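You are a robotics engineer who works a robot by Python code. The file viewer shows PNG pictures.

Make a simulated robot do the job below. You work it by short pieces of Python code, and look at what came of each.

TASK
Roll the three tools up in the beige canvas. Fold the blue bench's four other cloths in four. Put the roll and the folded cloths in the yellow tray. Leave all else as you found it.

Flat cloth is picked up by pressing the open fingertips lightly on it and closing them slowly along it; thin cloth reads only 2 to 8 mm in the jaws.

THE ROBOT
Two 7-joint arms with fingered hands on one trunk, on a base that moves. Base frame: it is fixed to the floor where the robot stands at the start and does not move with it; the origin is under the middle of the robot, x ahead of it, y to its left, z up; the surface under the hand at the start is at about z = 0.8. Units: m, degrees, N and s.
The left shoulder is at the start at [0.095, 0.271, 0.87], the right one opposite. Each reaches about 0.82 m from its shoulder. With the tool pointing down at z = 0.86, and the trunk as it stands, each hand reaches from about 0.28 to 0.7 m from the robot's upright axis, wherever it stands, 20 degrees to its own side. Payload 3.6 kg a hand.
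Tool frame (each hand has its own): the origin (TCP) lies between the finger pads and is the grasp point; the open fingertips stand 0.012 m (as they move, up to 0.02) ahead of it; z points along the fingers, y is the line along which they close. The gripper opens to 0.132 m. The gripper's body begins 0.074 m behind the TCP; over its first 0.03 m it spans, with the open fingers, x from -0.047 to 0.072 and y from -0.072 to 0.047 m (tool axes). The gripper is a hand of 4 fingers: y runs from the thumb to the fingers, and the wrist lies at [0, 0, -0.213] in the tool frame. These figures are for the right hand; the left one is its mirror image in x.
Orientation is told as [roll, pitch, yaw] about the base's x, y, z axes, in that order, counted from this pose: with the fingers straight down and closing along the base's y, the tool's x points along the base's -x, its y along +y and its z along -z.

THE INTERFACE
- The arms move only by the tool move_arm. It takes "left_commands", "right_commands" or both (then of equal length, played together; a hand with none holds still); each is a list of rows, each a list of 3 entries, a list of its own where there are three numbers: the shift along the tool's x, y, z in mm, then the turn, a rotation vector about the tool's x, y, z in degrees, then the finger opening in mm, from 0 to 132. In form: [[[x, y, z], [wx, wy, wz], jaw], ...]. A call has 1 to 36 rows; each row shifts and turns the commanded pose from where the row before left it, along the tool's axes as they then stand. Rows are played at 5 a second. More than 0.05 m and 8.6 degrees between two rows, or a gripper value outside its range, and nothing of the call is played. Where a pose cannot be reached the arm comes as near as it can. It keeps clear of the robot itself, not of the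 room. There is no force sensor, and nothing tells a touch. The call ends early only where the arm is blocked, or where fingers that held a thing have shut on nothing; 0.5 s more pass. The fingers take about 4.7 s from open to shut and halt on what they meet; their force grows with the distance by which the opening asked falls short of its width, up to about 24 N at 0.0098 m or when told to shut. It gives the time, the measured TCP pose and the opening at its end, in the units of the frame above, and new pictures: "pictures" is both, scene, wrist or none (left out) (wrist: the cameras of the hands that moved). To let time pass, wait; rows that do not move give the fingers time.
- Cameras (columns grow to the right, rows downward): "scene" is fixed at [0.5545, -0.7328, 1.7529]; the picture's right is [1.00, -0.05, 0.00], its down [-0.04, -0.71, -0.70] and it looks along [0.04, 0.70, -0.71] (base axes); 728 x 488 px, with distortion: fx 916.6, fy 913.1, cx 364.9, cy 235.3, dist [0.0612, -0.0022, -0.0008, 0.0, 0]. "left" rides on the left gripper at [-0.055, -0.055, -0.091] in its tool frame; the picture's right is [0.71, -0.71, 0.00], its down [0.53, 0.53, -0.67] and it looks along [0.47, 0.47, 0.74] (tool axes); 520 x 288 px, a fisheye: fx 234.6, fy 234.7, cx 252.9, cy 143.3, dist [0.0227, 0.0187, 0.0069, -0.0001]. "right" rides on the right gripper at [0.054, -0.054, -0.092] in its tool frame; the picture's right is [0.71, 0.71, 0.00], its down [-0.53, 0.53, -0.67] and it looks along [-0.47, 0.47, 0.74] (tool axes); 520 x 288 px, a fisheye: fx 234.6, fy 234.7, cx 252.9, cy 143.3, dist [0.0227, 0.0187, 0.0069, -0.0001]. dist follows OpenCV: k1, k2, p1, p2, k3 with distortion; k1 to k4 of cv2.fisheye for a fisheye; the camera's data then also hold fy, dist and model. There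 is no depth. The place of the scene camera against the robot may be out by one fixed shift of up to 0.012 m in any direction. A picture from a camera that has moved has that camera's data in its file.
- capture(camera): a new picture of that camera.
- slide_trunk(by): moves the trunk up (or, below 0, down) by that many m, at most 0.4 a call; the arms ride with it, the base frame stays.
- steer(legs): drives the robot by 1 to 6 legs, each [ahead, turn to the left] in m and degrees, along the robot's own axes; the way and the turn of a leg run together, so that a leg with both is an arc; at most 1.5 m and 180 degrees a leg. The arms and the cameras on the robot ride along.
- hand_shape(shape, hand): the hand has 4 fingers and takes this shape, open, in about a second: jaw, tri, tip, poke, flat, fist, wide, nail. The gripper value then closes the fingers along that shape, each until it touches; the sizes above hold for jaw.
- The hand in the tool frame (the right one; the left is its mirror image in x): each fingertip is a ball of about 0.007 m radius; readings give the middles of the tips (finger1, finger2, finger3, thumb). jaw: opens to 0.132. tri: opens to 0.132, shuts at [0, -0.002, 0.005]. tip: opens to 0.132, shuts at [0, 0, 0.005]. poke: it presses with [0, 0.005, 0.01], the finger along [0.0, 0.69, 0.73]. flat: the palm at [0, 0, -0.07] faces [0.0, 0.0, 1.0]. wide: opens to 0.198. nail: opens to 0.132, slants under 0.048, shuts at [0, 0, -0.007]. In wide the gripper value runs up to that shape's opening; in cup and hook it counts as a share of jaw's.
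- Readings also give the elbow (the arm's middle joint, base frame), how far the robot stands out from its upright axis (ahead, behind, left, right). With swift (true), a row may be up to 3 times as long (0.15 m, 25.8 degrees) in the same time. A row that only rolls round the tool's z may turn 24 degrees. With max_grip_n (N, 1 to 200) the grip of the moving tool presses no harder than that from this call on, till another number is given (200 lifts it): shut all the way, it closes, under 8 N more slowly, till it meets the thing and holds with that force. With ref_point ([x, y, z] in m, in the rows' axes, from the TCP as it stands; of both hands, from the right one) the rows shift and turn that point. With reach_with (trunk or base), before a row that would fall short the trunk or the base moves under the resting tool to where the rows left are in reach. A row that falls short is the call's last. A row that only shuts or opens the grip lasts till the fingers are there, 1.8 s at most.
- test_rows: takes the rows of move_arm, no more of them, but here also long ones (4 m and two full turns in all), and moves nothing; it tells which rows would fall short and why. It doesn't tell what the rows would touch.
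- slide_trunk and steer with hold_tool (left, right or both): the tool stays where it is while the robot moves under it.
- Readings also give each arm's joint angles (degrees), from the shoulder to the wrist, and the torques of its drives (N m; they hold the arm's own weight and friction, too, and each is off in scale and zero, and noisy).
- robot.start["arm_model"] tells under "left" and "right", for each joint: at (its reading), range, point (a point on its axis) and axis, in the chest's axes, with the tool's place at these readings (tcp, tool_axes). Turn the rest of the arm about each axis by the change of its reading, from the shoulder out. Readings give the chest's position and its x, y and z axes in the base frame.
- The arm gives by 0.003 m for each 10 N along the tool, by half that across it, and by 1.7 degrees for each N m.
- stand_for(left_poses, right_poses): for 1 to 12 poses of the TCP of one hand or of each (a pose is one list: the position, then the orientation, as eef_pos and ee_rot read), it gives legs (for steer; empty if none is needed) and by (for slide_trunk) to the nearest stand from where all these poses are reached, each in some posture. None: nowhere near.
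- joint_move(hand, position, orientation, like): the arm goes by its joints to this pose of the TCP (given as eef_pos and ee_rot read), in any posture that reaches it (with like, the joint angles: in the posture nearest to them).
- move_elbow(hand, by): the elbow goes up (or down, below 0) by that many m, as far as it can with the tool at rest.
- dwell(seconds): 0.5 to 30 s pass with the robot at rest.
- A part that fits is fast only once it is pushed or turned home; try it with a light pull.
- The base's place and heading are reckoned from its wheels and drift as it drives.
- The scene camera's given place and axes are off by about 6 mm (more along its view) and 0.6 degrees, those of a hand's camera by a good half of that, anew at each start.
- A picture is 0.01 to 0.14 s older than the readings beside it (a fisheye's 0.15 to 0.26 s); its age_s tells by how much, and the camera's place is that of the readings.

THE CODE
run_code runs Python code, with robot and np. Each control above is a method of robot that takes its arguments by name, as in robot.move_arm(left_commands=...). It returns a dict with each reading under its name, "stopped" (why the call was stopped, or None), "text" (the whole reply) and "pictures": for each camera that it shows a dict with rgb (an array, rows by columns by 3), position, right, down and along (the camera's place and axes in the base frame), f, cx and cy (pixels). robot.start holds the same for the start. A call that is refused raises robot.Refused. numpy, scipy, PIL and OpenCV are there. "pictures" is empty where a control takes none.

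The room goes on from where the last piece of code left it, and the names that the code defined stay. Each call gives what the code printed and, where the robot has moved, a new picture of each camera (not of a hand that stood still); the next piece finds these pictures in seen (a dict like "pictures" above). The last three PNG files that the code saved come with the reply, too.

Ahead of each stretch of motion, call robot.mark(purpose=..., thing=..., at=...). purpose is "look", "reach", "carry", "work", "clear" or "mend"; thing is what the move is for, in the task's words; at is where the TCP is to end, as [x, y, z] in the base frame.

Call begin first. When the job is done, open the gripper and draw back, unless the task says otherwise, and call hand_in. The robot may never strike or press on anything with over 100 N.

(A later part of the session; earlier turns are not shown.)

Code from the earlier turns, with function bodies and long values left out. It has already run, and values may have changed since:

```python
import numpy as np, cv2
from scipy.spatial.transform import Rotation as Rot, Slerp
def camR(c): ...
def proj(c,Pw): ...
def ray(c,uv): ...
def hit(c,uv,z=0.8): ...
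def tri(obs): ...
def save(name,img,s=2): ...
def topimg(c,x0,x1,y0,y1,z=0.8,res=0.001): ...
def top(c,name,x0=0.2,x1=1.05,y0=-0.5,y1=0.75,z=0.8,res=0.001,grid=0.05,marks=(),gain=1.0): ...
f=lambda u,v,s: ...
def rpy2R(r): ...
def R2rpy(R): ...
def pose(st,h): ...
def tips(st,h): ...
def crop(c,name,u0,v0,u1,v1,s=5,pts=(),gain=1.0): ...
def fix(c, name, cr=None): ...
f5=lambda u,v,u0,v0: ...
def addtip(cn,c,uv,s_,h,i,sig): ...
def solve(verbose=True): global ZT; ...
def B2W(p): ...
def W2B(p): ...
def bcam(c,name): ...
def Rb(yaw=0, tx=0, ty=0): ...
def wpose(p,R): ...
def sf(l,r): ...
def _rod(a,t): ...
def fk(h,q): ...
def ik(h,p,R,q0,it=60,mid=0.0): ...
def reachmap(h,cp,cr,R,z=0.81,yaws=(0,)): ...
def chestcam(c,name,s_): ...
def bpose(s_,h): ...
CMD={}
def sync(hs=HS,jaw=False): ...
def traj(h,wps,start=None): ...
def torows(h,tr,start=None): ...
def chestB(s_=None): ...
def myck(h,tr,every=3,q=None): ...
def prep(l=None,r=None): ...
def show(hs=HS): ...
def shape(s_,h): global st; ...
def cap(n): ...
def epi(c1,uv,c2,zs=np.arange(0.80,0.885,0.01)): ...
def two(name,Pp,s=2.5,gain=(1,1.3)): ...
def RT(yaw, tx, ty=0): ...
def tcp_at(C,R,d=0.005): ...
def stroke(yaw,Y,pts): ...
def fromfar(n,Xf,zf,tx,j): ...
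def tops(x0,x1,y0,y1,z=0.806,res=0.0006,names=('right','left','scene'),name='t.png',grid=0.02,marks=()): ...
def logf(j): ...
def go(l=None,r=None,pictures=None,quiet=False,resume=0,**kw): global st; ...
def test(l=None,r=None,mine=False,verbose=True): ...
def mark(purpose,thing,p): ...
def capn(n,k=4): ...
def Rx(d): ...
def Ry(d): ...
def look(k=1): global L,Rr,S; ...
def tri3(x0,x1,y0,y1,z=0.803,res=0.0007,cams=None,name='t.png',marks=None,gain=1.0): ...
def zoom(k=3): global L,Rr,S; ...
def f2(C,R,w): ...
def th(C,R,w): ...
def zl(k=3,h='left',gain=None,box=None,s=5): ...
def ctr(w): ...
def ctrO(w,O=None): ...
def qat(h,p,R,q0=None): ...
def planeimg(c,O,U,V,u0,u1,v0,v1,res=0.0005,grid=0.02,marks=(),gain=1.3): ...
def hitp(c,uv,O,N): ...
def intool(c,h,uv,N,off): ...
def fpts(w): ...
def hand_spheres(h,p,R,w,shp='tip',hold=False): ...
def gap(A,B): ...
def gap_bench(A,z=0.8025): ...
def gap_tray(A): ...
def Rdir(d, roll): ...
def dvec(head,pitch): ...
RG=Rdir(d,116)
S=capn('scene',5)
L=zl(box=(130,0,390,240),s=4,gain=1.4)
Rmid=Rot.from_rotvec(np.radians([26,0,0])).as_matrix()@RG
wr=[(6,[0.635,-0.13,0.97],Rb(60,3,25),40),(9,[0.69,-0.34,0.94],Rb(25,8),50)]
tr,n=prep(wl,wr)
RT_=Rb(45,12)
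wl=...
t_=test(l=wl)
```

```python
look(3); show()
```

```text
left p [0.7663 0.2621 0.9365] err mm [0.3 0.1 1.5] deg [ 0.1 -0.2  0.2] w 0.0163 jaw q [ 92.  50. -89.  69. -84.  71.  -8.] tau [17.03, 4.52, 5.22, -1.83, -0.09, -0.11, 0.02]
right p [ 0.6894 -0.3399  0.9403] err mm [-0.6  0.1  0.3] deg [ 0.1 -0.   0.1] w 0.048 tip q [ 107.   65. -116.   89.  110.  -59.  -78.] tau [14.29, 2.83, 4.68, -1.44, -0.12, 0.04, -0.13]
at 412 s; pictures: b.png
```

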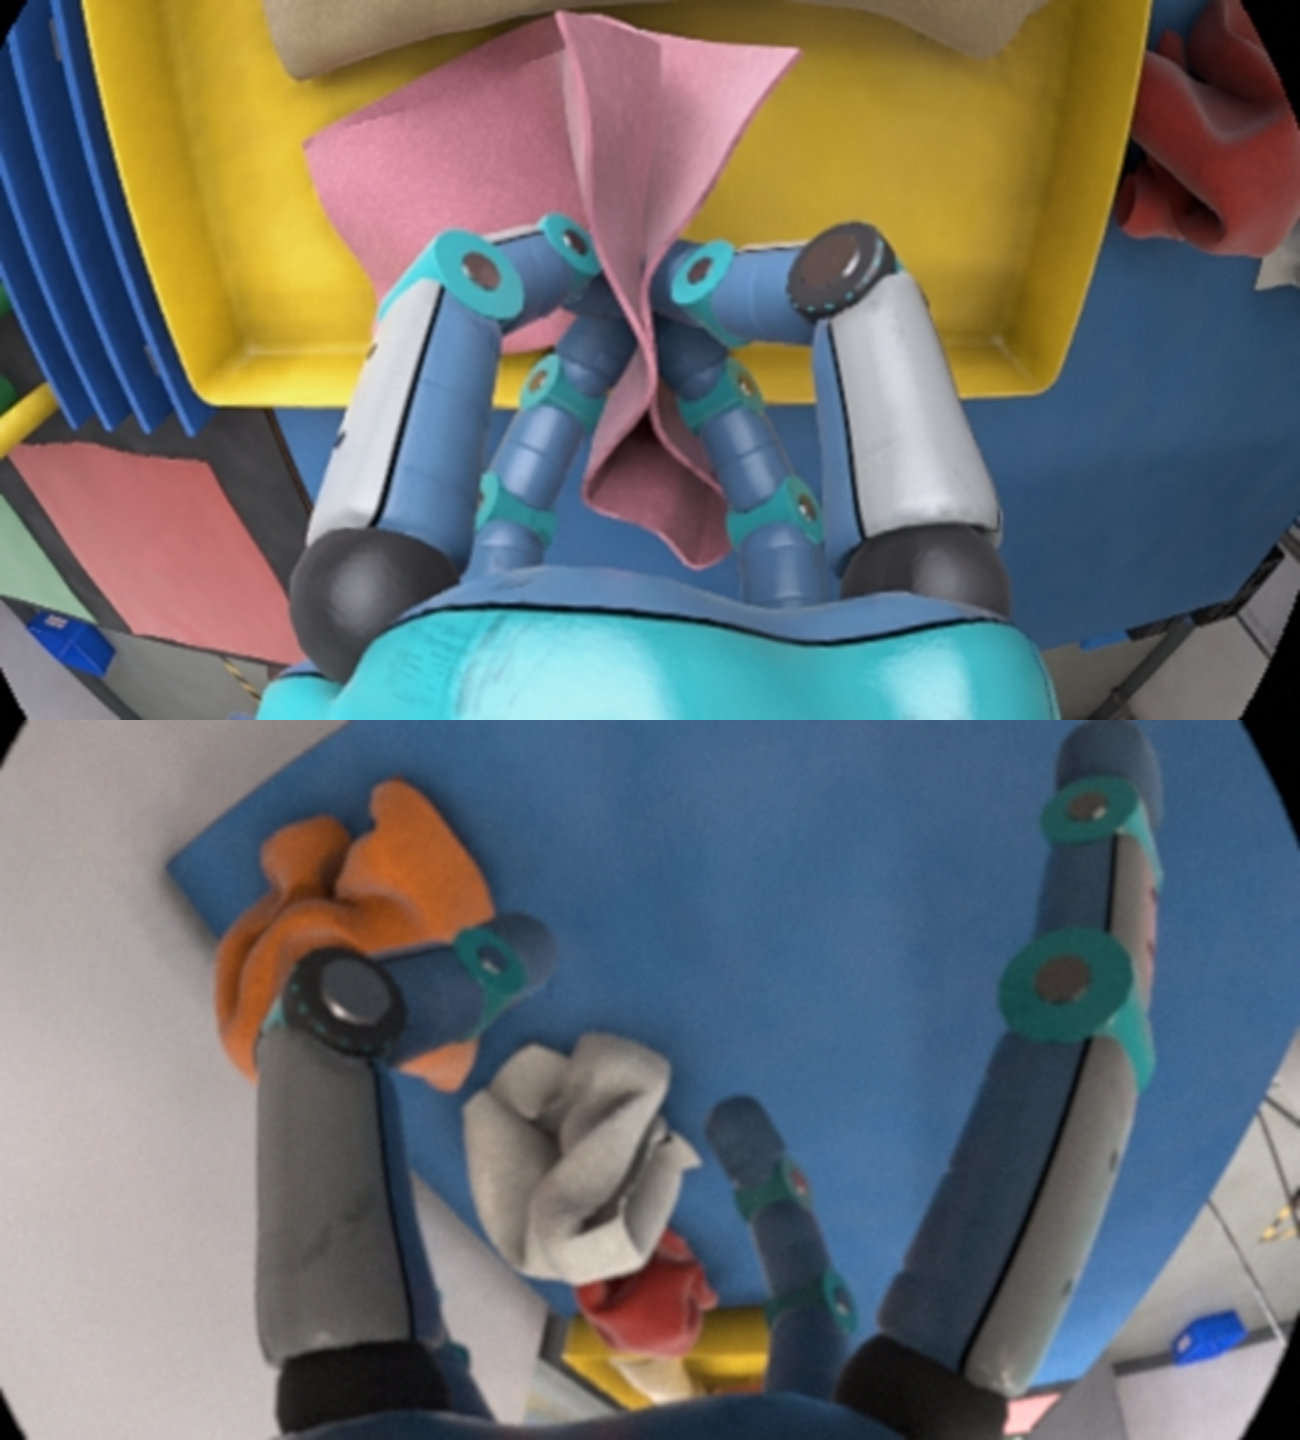

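```python
import os,glob
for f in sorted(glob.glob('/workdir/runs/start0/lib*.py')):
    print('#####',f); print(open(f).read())
tri3(0.66,0.95,0.05,0.48,z=0.81,cams=(S,L),res=0.0006)
```

```text
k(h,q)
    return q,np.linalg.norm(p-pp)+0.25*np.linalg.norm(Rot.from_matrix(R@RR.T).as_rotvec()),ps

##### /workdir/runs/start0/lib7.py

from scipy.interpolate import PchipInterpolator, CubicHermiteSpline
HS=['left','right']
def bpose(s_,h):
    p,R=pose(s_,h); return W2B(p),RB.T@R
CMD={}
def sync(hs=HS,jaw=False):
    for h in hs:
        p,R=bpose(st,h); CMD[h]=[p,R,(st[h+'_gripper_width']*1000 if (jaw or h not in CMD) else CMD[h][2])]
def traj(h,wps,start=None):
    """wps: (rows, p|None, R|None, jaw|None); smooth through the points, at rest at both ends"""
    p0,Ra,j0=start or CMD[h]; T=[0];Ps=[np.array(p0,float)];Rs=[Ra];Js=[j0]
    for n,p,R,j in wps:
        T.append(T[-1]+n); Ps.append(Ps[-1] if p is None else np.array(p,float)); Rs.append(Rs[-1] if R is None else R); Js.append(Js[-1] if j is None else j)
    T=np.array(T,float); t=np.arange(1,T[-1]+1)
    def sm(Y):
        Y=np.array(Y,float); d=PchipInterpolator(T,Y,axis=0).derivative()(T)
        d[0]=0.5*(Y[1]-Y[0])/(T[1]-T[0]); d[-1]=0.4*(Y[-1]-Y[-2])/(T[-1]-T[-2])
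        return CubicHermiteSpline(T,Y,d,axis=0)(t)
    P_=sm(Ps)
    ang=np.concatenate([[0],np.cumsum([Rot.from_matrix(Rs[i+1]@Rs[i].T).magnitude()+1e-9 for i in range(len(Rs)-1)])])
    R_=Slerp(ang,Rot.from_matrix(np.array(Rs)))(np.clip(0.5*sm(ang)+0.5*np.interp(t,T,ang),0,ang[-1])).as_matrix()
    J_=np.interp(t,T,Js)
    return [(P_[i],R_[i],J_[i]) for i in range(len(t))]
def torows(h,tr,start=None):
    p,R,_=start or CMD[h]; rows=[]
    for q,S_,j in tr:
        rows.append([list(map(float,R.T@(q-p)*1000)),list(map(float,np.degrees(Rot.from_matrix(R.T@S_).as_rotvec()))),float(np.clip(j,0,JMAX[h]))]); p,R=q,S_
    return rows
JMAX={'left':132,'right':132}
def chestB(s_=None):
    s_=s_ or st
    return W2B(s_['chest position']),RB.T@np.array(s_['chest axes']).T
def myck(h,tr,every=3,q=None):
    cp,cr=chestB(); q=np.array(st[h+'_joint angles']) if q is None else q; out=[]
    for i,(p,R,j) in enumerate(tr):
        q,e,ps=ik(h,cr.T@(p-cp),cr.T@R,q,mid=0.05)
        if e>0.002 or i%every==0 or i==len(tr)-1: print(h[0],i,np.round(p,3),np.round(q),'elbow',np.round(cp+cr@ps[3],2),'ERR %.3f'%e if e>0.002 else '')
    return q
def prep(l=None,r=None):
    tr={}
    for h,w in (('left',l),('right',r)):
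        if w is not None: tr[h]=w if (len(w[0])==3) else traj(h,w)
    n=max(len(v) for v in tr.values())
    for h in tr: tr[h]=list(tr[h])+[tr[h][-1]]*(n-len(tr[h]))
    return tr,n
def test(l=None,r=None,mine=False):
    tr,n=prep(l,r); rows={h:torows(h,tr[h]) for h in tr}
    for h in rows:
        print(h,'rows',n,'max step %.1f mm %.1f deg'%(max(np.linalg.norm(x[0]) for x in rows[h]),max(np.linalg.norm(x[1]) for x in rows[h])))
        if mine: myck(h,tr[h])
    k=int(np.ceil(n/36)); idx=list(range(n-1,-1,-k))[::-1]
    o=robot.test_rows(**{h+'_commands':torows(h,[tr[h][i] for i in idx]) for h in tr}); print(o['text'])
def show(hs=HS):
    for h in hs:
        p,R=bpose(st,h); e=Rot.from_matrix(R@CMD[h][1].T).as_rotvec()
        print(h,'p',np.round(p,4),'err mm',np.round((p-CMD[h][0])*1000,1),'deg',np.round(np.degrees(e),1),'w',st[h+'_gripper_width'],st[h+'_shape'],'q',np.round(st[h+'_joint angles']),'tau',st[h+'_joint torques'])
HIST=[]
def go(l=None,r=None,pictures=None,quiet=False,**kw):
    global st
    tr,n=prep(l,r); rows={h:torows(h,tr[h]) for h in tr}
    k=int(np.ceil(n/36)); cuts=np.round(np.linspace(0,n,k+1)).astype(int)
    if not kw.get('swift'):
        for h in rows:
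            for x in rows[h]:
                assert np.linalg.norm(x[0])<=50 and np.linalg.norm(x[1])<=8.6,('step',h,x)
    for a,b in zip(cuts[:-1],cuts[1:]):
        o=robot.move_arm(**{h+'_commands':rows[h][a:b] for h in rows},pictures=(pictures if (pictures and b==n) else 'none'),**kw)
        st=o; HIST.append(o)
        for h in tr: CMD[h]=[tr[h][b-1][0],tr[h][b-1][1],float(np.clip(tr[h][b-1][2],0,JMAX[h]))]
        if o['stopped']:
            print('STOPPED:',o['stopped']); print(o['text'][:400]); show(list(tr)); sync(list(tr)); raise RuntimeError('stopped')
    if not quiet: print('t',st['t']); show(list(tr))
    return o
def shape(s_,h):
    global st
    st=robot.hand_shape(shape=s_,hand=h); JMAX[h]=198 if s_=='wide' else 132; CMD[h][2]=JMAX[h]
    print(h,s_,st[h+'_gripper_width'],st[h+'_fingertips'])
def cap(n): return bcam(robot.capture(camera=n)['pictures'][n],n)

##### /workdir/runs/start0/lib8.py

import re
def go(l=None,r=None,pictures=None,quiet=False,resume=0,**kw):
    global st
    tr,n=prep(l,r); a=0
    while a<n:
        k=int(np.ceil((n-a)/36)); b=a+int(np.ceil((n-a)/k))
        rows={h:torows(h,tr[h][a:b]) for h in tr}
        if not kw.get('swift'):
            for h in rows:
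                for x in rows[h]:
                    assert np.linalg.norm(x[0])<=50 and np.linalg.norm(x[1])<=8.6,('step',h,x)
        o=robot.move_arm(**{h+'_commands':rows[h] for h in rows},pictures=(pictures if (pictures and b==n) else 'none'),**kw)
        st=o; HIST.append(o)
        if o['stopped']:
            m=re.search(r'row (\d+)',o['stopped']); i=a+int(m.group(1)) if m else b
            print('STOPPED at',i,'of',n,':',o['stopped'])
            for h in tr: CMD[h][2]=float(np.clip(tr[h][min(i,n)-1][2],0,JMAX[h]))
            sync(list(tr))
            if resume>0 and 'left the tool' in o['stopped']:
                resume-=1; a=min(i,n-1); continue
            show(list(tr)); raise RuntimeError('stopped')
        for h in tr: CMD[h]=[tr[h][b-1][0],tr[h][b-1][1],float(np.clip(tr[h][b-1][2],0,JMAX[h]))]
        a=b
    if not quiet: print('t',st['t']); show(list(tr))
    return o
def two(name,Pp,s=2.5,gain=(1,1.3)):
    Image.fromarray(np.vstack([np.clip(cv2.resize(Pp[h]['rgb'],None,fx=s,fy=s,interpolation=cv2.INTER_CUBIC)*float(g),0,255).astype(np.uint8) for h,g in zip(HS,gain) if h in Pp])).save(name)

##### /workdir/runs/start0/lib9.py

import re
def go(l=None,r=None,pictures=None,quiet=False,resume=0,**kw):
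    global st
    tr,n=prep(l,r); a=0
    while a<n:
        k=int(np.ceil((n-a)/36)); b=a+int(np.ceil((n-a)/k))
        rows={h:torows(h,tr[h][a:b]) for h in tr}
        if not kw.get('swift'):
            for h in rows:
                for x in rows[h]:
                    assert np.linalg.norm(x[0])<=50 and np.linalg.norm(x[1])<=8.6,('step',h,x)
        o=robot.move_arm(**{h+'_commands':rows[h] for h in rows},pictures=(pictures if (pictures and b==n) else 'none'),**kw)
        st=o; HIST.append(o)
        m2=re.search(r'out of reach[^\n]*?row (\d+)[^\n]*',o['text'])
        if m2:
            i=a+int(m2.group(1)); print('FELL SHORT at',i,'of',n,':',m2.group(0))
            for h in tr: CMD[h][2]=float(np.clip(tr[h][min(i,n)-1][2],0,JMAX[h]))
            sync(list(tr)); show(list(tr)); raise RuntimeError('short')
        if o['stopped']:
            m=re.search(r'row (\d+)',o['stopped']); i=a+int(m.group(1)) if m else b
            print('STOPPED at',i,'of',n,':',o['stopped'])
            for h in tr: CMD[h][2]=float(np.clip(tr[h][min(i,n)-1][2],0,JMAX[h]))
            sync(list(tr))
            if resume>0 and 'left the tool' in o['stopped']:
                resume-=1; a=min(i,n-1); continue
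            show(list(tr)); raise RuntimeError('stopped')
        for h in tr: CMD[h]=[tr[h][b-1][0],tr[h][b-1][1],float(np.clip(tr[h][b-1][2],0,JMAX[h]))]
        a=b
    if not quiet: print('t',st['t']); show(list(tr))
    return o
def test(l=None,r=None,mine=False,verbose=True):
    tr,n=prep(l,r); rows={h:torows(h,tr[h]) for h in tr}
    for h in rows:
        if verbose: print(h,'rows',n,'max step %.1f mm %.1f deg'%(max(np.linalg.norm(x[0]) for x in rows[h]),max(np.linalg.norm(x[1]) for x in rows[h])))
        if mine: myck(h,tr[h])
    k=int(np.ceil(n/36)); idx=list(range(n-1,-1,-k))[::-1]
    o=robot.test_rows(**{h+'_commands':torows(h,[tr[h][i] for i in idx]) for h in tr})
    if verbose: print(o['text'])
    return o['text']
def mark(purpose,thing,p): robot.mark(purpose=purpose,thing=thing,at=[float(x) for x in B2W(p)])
at 412 s; pictures: t.png
```

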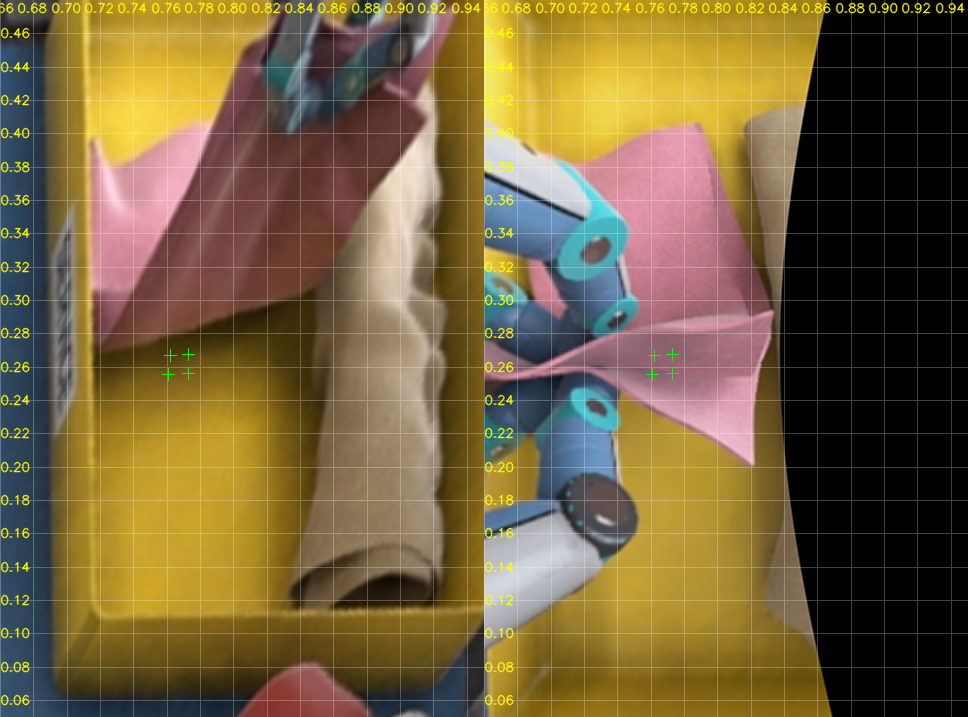

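```python
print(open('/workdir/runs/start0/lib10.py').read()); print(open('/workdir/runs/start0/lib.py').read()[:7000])
crop(S,'t.png',300,20,560,200,5,gain=1.1)
```

```text
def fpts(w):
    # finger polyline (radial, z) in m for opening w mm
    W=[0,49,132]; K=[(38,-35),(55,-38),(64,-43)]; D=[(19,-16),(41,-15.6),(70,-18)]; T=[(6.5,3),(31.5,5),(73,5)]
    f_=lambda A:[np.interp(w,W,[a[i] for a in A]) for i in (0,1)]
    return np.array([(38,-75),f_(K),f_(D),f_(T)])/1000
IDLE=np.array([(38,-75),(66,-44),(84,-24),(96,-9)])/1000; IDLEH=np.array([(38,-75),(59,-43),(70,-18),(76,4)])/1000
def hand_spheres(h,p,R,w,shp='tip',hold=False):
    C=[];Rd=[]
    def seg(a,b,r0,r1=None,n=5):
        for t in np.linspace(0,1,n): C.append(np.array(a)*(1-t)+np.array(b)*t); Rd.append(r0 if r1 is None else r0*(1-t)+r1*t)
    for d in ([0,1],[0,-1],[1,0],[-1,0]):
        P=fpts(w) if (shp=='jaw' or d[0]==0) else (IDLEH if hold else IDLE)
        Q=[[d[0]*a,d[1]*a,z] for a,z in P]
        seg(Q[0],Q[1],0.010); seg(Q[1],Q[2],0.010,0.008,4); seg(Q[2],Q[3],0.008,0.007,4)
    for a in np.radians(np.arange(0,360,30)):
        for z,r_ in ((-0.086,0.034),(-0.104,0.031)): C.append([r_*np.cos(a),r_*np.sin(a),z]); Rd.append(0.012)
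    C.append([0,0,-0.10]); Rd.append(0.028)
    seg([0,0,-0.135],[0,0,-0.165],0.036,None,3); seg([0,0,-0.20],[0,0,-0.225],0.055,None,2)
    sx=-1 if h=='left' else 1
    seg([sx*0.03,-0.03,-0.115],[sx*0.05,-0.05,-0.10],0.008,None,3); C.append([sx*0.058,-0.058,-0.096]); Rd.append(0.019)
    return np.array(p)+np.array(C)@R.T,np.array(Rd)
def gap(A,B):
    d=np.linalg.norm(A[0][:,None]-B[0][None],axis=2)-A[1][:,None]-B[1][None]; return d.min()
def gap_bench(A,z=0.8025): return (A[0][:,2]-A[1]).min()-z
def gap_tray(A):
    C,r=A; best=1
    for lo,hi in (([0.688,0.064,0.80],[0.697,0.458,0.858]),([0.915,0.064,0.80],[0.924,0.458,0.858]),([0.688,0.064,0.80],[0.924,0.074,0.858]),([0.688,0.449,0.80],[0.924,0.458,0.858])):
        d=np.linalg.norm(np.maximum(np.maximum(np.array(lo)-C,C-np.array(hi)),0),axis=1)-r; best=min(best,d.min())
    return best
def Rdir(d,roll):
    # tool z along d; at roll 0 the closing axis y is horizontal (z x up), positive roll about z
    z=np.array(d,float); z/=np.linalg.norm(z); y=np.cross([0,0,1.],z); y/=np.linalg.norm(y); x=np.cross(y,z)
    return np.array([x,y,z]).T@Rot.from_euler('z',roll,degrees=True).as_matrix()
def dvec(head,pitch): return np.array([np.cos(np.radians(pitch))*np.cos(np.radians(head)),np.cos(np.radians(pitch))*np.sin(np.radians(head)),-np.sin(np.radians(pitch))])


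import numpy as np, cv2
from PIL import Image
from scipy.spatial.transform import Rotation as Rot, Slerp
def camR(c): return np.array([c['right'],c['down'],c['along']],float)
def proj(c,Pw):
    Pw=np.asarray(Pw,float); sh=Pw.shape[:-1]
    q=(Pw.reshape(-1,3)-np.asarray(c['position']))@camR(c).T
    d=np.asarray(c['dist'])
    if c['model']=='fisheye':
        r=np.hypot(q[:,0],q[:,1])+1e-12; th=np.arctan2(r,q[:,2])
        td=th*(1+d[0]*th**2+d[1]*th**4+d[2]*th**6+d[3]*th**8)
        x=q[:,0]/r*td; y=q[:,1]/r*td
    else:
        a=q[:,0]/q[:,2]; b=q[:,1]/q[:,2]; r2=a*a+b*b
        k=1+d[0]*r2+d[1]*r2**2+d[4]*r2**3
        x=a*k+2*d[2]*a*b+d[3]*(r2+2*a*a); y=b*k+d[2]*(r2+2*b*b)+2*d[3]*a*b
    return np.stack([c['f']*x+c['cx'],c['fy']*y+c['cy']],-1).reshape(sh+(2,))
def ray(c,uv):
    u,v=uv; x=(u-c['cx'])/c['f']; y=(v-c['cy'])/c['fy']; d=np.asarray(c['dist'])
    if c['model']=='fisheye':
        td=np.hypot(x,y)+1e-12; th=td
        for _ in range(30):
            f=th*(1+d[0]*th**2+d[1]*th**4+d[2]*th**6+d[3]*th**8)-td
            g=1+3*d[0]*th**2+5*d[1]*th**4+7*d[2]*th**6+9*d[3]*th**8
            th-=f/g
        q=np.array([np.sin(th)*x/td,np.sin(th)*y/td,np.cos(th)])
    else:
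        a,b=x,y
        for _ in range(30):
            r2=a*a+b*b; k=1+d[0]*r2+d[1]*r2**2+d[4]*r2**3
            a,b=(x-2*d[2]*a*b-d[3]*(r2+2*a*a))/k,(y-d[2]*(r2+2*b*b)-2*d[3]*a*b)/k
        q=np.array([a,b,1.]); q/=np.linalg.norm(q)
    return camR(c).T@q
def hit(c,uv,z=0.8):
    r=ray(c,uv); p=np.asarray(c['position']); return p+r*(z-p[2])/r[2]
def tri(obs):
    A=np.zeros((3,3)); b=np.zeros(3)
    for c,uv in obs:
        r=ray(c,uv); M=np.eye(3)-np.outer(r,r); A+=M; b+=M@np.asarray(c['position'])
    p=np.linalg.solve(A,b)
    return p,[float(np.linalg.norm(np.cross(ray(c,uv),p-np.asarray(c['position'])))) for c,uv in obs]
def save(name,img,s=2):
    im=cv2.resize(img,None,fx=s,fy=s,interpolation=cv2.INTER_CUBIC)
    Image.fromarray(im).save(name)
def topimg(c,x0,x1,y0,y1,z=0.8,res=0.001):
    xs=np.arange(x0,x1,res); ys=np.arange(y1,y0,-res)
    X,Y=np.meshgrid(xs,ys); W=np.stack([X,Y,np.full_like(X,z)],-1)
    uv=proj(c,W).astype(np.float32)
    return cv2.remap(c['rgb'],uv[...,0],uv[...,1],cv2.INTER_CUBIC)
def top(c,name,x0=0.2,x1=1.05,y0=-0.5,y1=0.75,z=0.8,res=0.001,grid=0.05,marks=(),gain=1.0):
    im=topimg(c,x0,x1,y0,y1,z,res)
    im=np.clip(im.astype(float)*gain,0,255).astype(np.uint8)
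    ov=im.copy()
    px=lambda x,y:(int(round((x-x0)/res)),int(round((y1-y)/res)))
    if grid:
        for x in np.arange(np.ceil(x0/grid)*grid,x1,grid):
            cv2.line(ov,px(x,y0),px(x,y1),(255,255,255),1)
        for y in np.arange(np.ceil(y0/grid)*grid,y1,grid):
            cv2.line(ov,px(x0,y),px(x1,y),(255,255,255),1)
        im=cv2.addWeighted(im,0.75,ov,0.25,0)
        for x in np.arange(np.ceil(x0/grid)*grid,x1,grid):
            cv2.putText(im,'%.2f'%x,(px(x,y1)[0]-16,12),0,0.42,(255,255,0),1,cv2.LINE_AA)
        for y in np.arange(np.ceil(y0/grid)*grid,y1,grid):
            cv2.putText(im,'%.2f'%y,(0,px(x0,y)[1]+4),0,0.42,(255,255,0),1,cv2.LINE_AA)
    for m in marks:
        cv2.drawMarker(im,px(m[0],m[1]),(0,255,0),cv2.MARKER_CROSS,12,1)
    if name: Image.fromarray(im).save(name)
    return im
at 412 s; pictures: t.png
```

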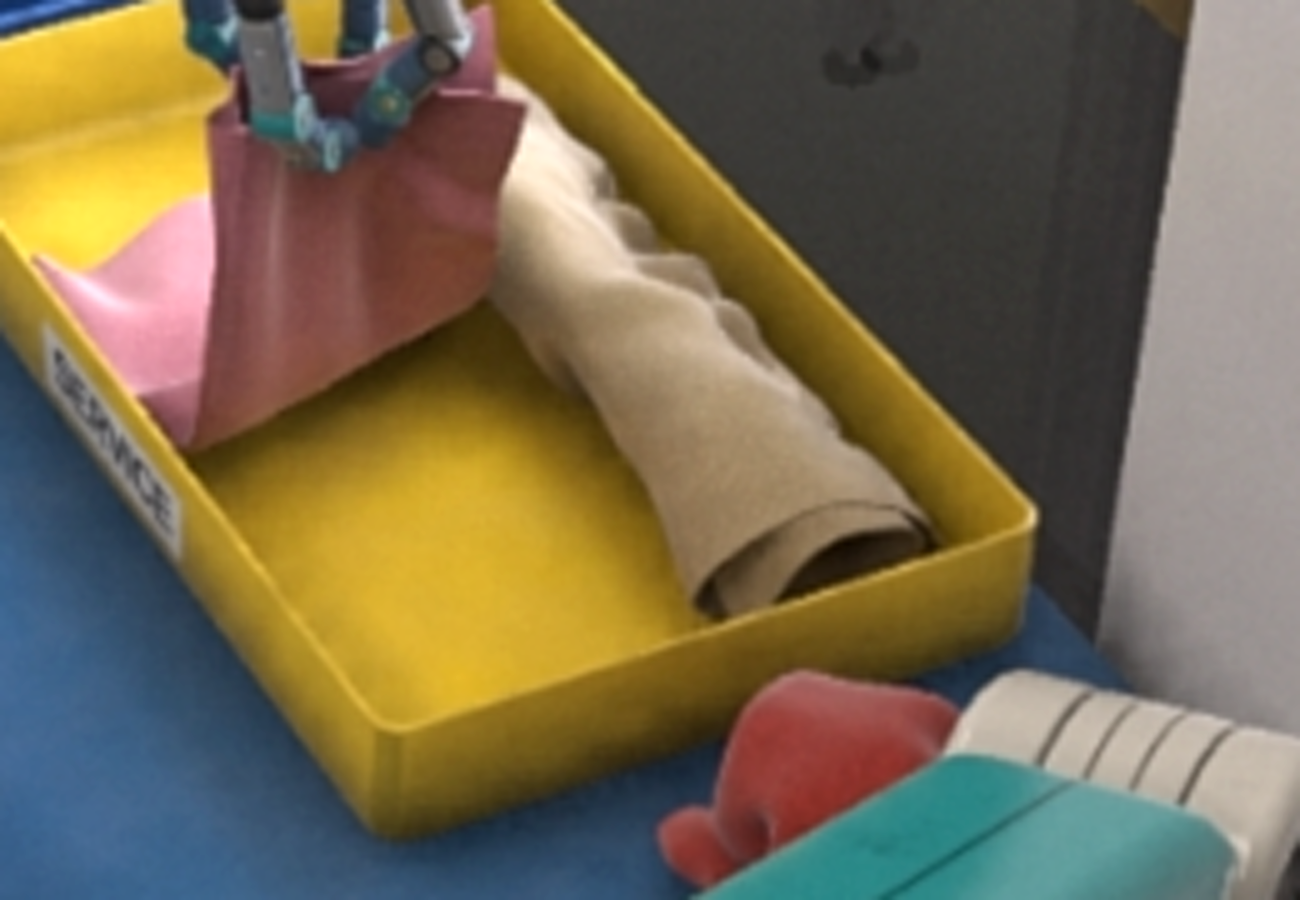

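```python
wl=[(6,(0.770,0.17,0.926),RT_,None),(6,(0.770,0.09,0.922),RT_,None)]
t_=test(l=wl); assert 'every row is in reach' in t_
print([round(gap_tray(hand_spheres('left',p,R,16,'jaw')),3) for p,R,j in traj('left',wl)])
print(min(gap(hand_spheres('left',p,R,16,'jaw'),hand_spheres('right',*CMD['right'])) for p,R,j in traj('left',wl)))
mark('work','pink cloth',(0.770,0.09,0.922))
go(l=wl); look(2); tri3(0.66,0.95,0.02,0.40,z=0.81,cams=(S,L),res=0.0006)
```

```text
left rows 12 max step 17.9 mm 0.0 deg
every row is in reach
left fingertips at the last pose, as now bent (base frame): [[0.684, 0.379, 0.923], [0.675, 0.375, 0.921], [0.678, 0.364, 0.92], [0.689, 0.368, 0.923]]
[np.float64(0.085), np.float64(0.085), np.float64(0.084), np.float64(0.083), np.float64(0.083), np.float64(0.082), np.float64(0.081), np.float64(0.075), np.float64(0.064), np.float64(0.057), np.float64(0.053), np.float64(0.052)]
0.32433154198940484
t 415.0
left p [0.7704 0.0896 0.9237] err mm [ 0.4 -0.4  1.7] deg [ 0.1 -0.2  0.2] w 0.0163 jaw q [ 96.  26. -88.  54. -86.  73.   3.] tau [18.31, 3.97, 4.49, -2.23, -0.11, -0.06, 0.01]
at 415 s; pictures: scene, left, b.png, t.png
```

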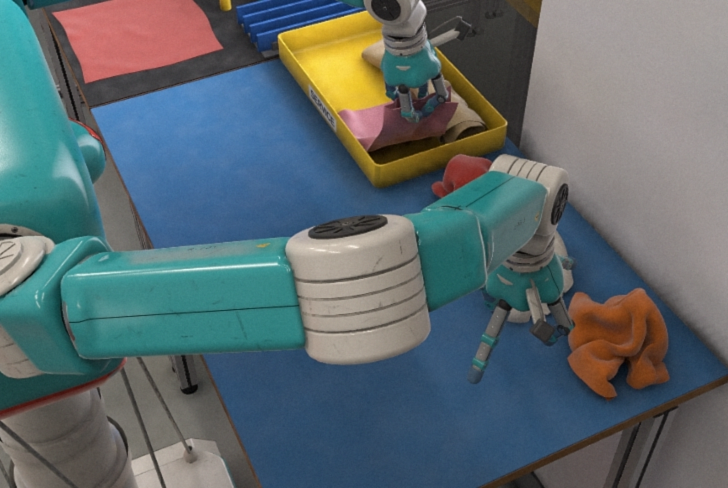

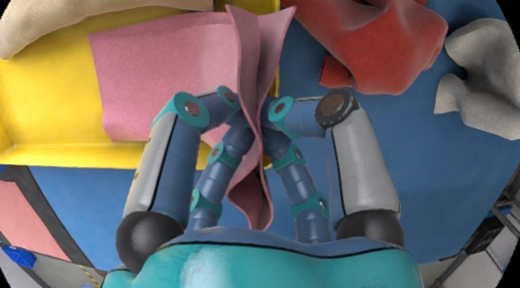

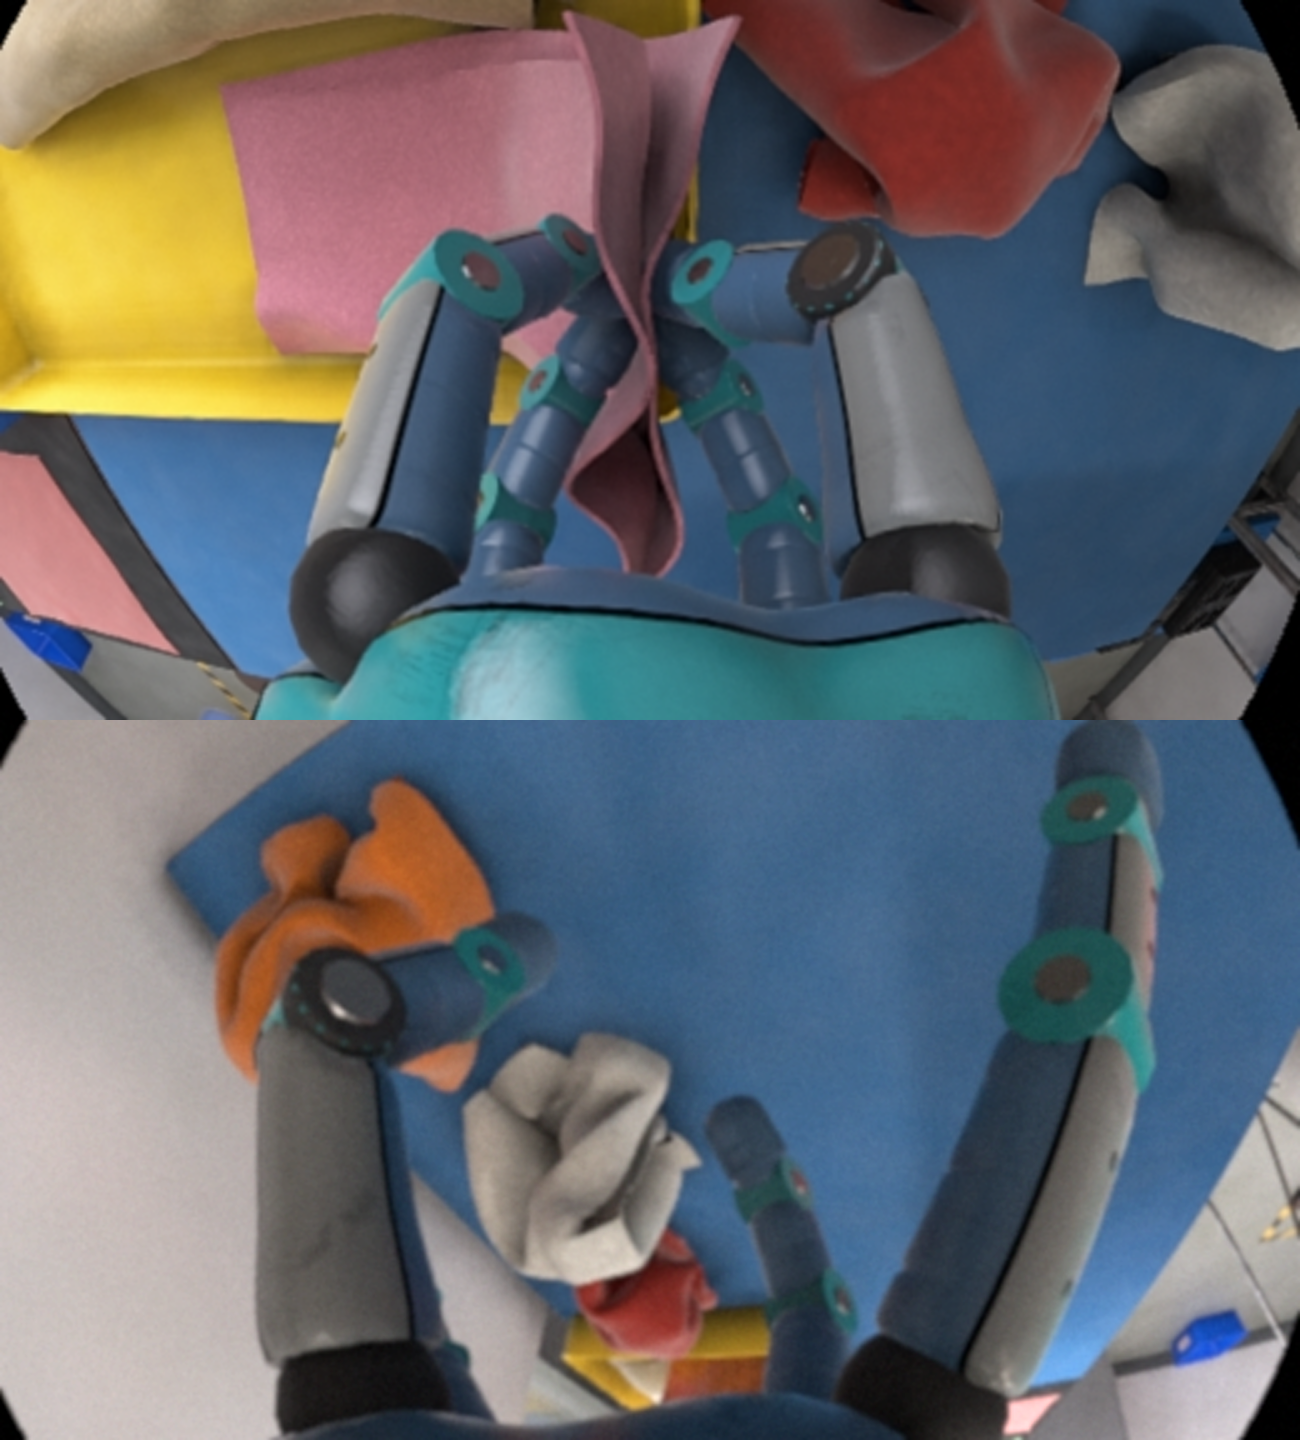

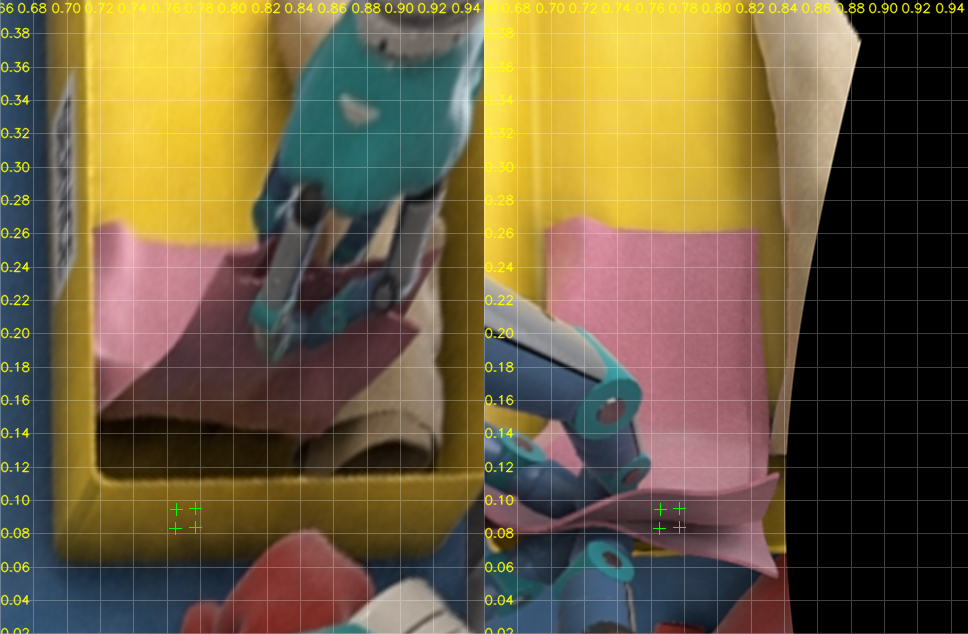

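```python
Rf=Rb(45,10,-38)
wl=[(3,(0.769,0.135,0.926),Rb(45,12,-8),None),(4,(0.767,0.188,0.893),Rb(45,11,-24),None),(4,(0.765,0.220,0.855),Rb(45,10,-35),None),(3,(0.764,0.229,0.835),Rf,None)]
t_=test(l=wl,mine=True); assert 'every row is in reach' in t_
print([round(gap_tray(hand_spheres('left',p,R,16,'jaw')),3) for p,R,j in traj('left',wl)])
for w in (16,30,40):
    A=hand_spheres('left',(0.764,0.229,0.835),Rf,w,'jaw'); print(w,gap_tray(A),gap_bench(A,0.813))
mark('work','pink cloth',(0.764,0.229,0.835))
go(l=wl); look(2); tri3(0.66,0.95,0.04,0.36,z=0.815,cams=(S,L),res=0.0005)
```

```text
left rows 14 max step 17.0 mm 4.2 deg
l 0 [0.77  0.102 0.923] [ 94.  29. -87.  57. -85.  71.   2.] elbow [0.5  0.29 1.17] 
l 3 [0.769 0.149 0.922] [ 89.  40. -83.  64. -81.  66.  -4.] elbow [0.49 0.36 1.16] 
l 6 [0.767 0.188 0.893] [ 79.  46. -76.  64. -73.  60. -17.] elbow [0.47 0.4  1.12] 
l 9 [0.765 0.214 0.864] [ 71.  47. -70.  59. -65.  59. -31.] elbow [0.46 0.42 1.09] 
l 12 [0.764 0.227 0.84 ] [ 67.  46. -67.  53. -61.  60. -39.] elbow [0.45 0.42 1.07] 
l 13 [0.764 0.229 0.835] [ 66.  45. -66.  52. -60.  60. -41.] elbow [0.45 0.42 1.06] 
every row is in reach
left fingertips at the last pose, as now bent (base frame): [[0.627, 0.504, 0.833], [0.618, 0.499, 0.832], [0.62, 0.49, 0.838], [0.631, 0.495, 0.84]]
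[np.float64(0.055), np.float64(0.064), np.float64(0.074), np.float64(0.077), np.float64(0.071), np.float64(0.061), np.float64(0.05), np.float64(0.041), np.float64(0.032), np.float64(0.026), np.float64(0.024), np.float64(0.023), np.float64(0.022), np.float64(0.021)]
16 0.021163523853344662 0.0041516415395825845
30 0.019239208562143235 -0.0001979372214859776
40 0.01685973638213257 -0.003304779193677887
t 418.5
left p [0.7647 0.2293 0.8369] err mm [0.7 0.3 1.9] deg [-0.1  0.   0.2] w 0.0163 jaw q [ 66.  46. -68.  53. -59.  60. -41.] tau [16.84, 5.09, 4.59, -0.54, 0.31, -0.09, 0.01]
at 419 s; pictures: scene, left, b.png, t.png
```

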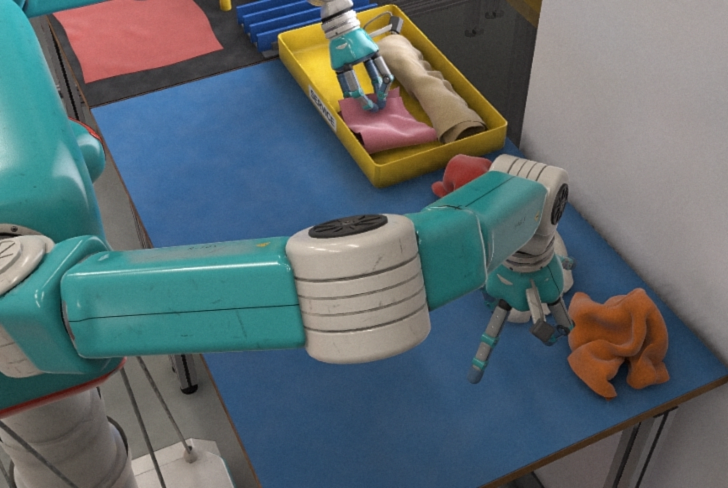

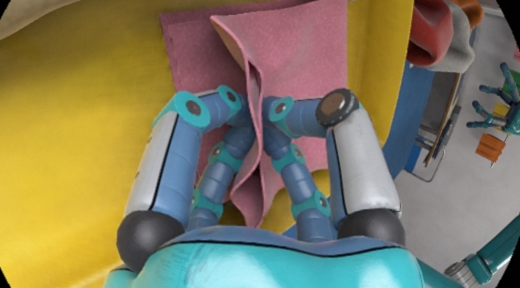

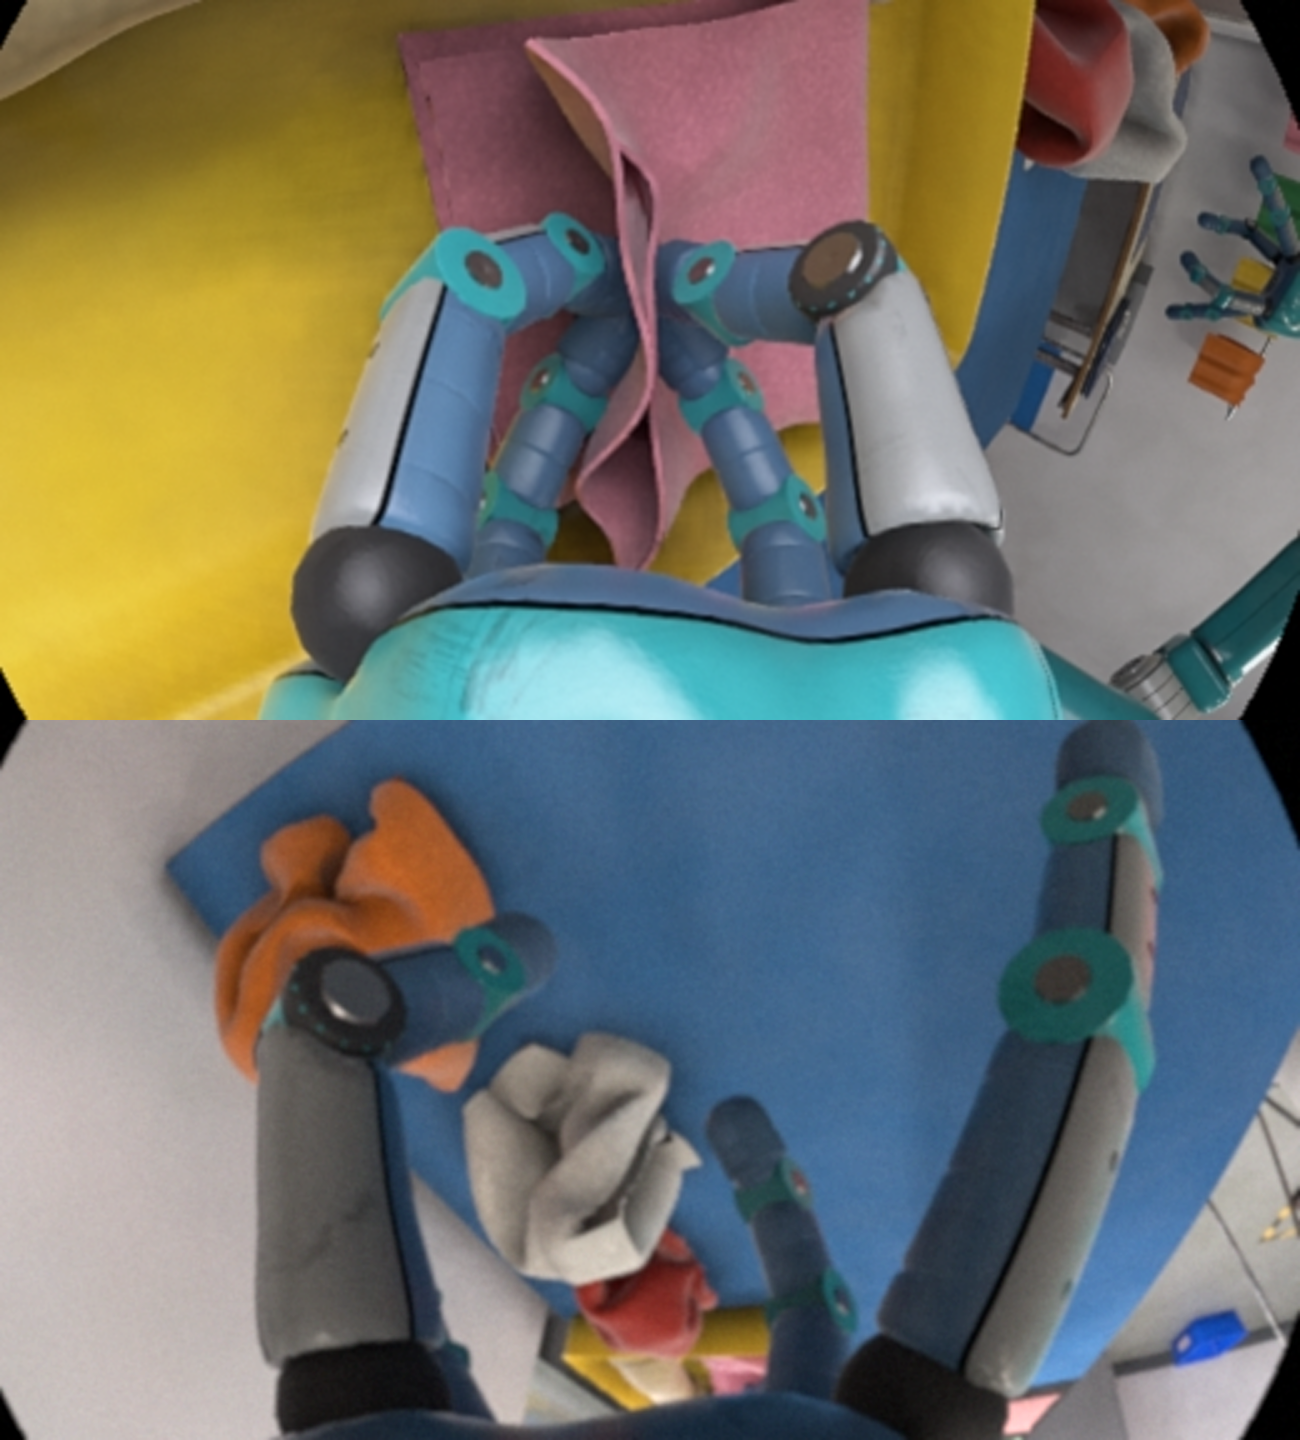

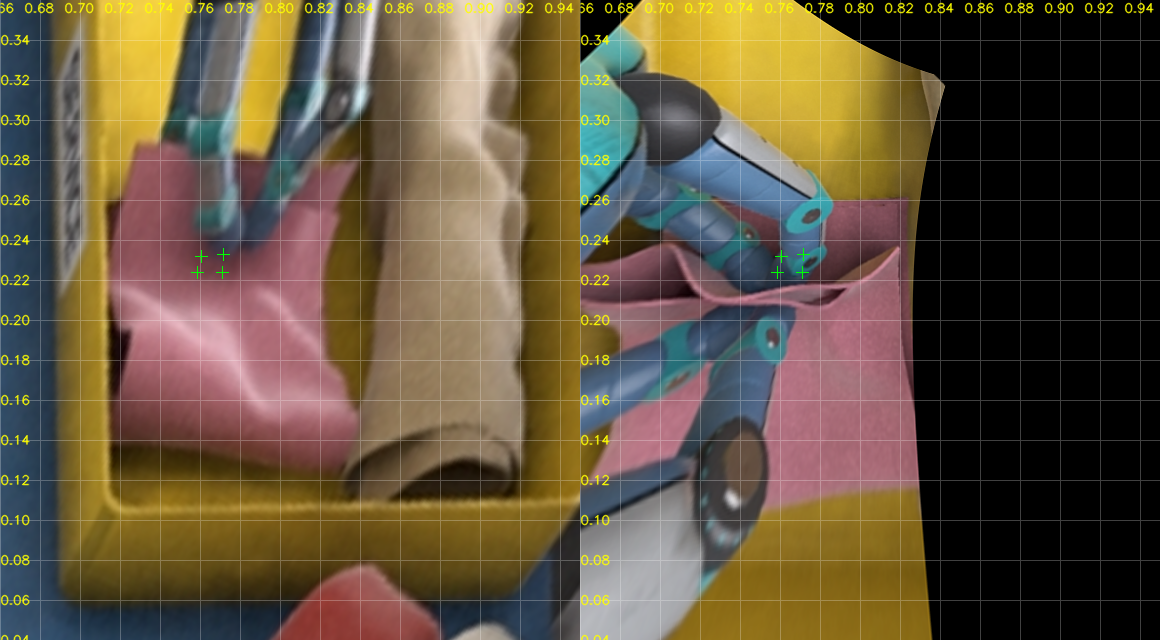

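```python
print(tri([(L,(212,17)),(S,proj(S,np.array([0.838,0.279,0.815])))]))
print(tri([(L,(252,229)),(S,proj(S,np.array([0.729,0.288,0.815])))]))
print(hit(L,(160,14),0.81))
crop(S,'t.png',310,60,480,180,8,gain=1.1)
```

```text
(array([0.8207, 0.2484, 0.8398]), [0.0013749571636495852, 0.0013709895390235263])
(array([0.71  , 0.2454, 0.8504]), [0.0012713658500006304, 0.001266658664822135])
[0.8236 0.2594 0.81  ]
at 419 s; pictures: t.png
```

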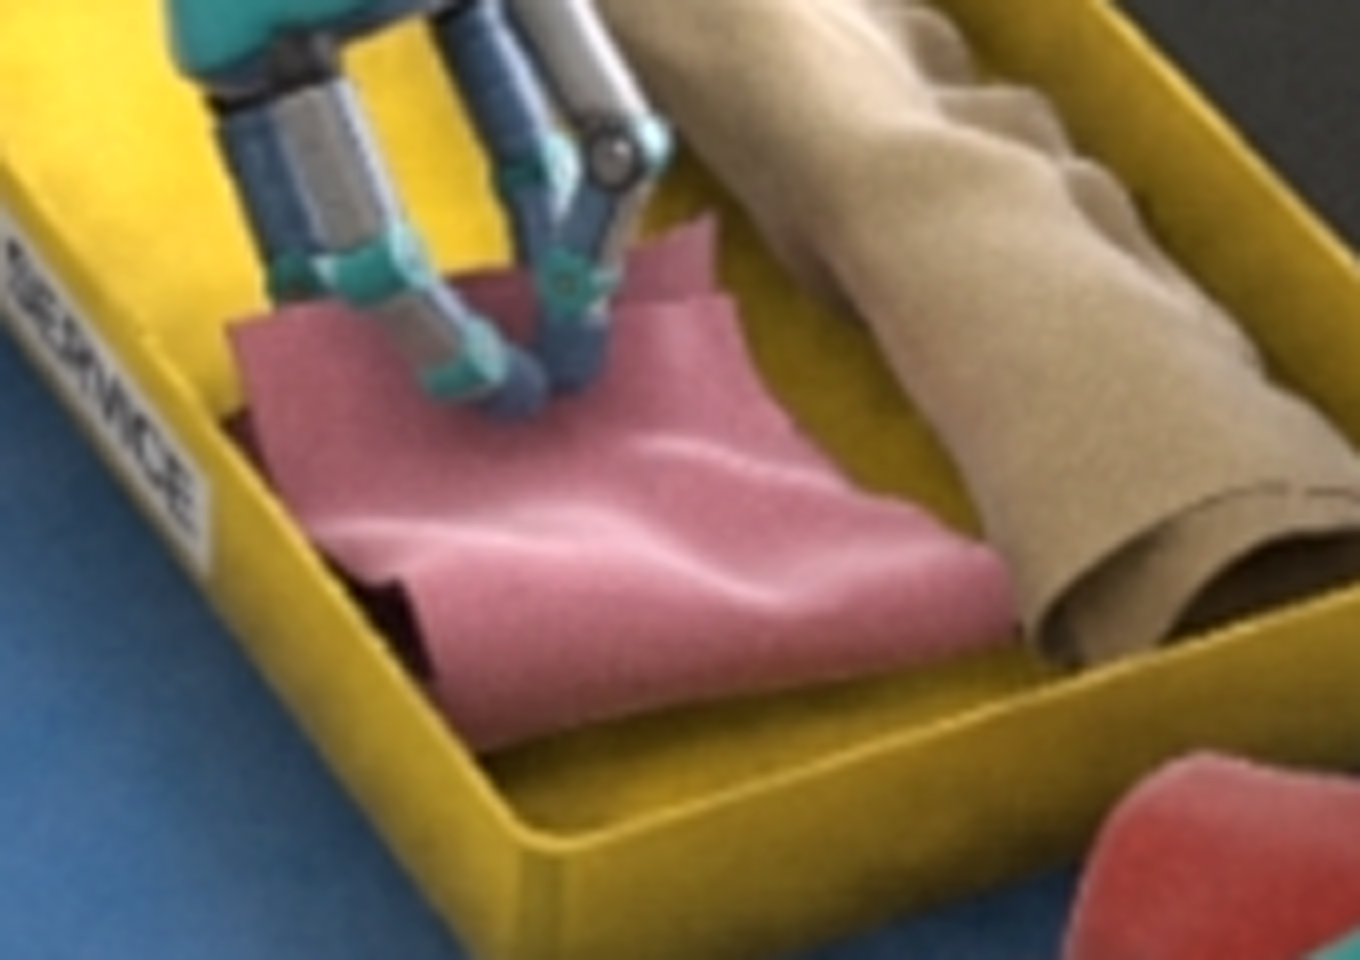

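```python
p0=CMD['left'][0].copy(); z_=Rf[:,2]
wl=[(4,p0+[0,0,0.003],Rf,28),(3,p0+[0,0.010,0.009],Rf,36),(4,p0+[-0.004,0.045,0.035],Rf,40),(4,p0+[-0.015,0.06,0.085],Rb(45,10,-28),44)]
t_=test(l=wl); assert 'every row is in reach' in t_
print([round(gap_tray(hand_spheres('left',p,R,j,'jaw')),3) for p,R,j in traj('left',wl)])
mark('clear','pink cloth',wl[-1][1])
go(l=wl); look(2); tri3(0.66,0.95,0.04,0.36,z=0.815,cams=(S,L),res=0.0005)
```

```text
left rows 15 max step 16.1 mm 2.9 deg
every row is in reach
left fingertips at the last pose, as now bent (base frame): [[0.591, 0.555, 0.919], [0.581, 0.55, 0.917], [0.583, 0.541, 0.923], [0.595, 0.545, 0.924]]
[np.float64(0.022), np.float64(0.021), np.float64(0.021), np.float64(0.02), np.float64(0.019), np.float64(0.018), np.float64(0.018), np.float64(0.017), np.float64(0.016), np.float64(0.015), np.float64(0.016), np.float64(0.023), np.float64(0.035), np.float64(0.044), np.float64(0.049)]
t 422.4
left p [0.7496 0.2892 0.922 ] err mm [0.6 0.2 2. ] deg [ 0.1 -0.3  0. ] w 0.042 jaw q [ 74.  59. -70.  66. -65.  66. -30.] tau [15.71, 4.96, 5.42, -1.3, 0.3, -0.11, 0.01]
at 422 s; pictures: scene, left, b.png, t.png
```

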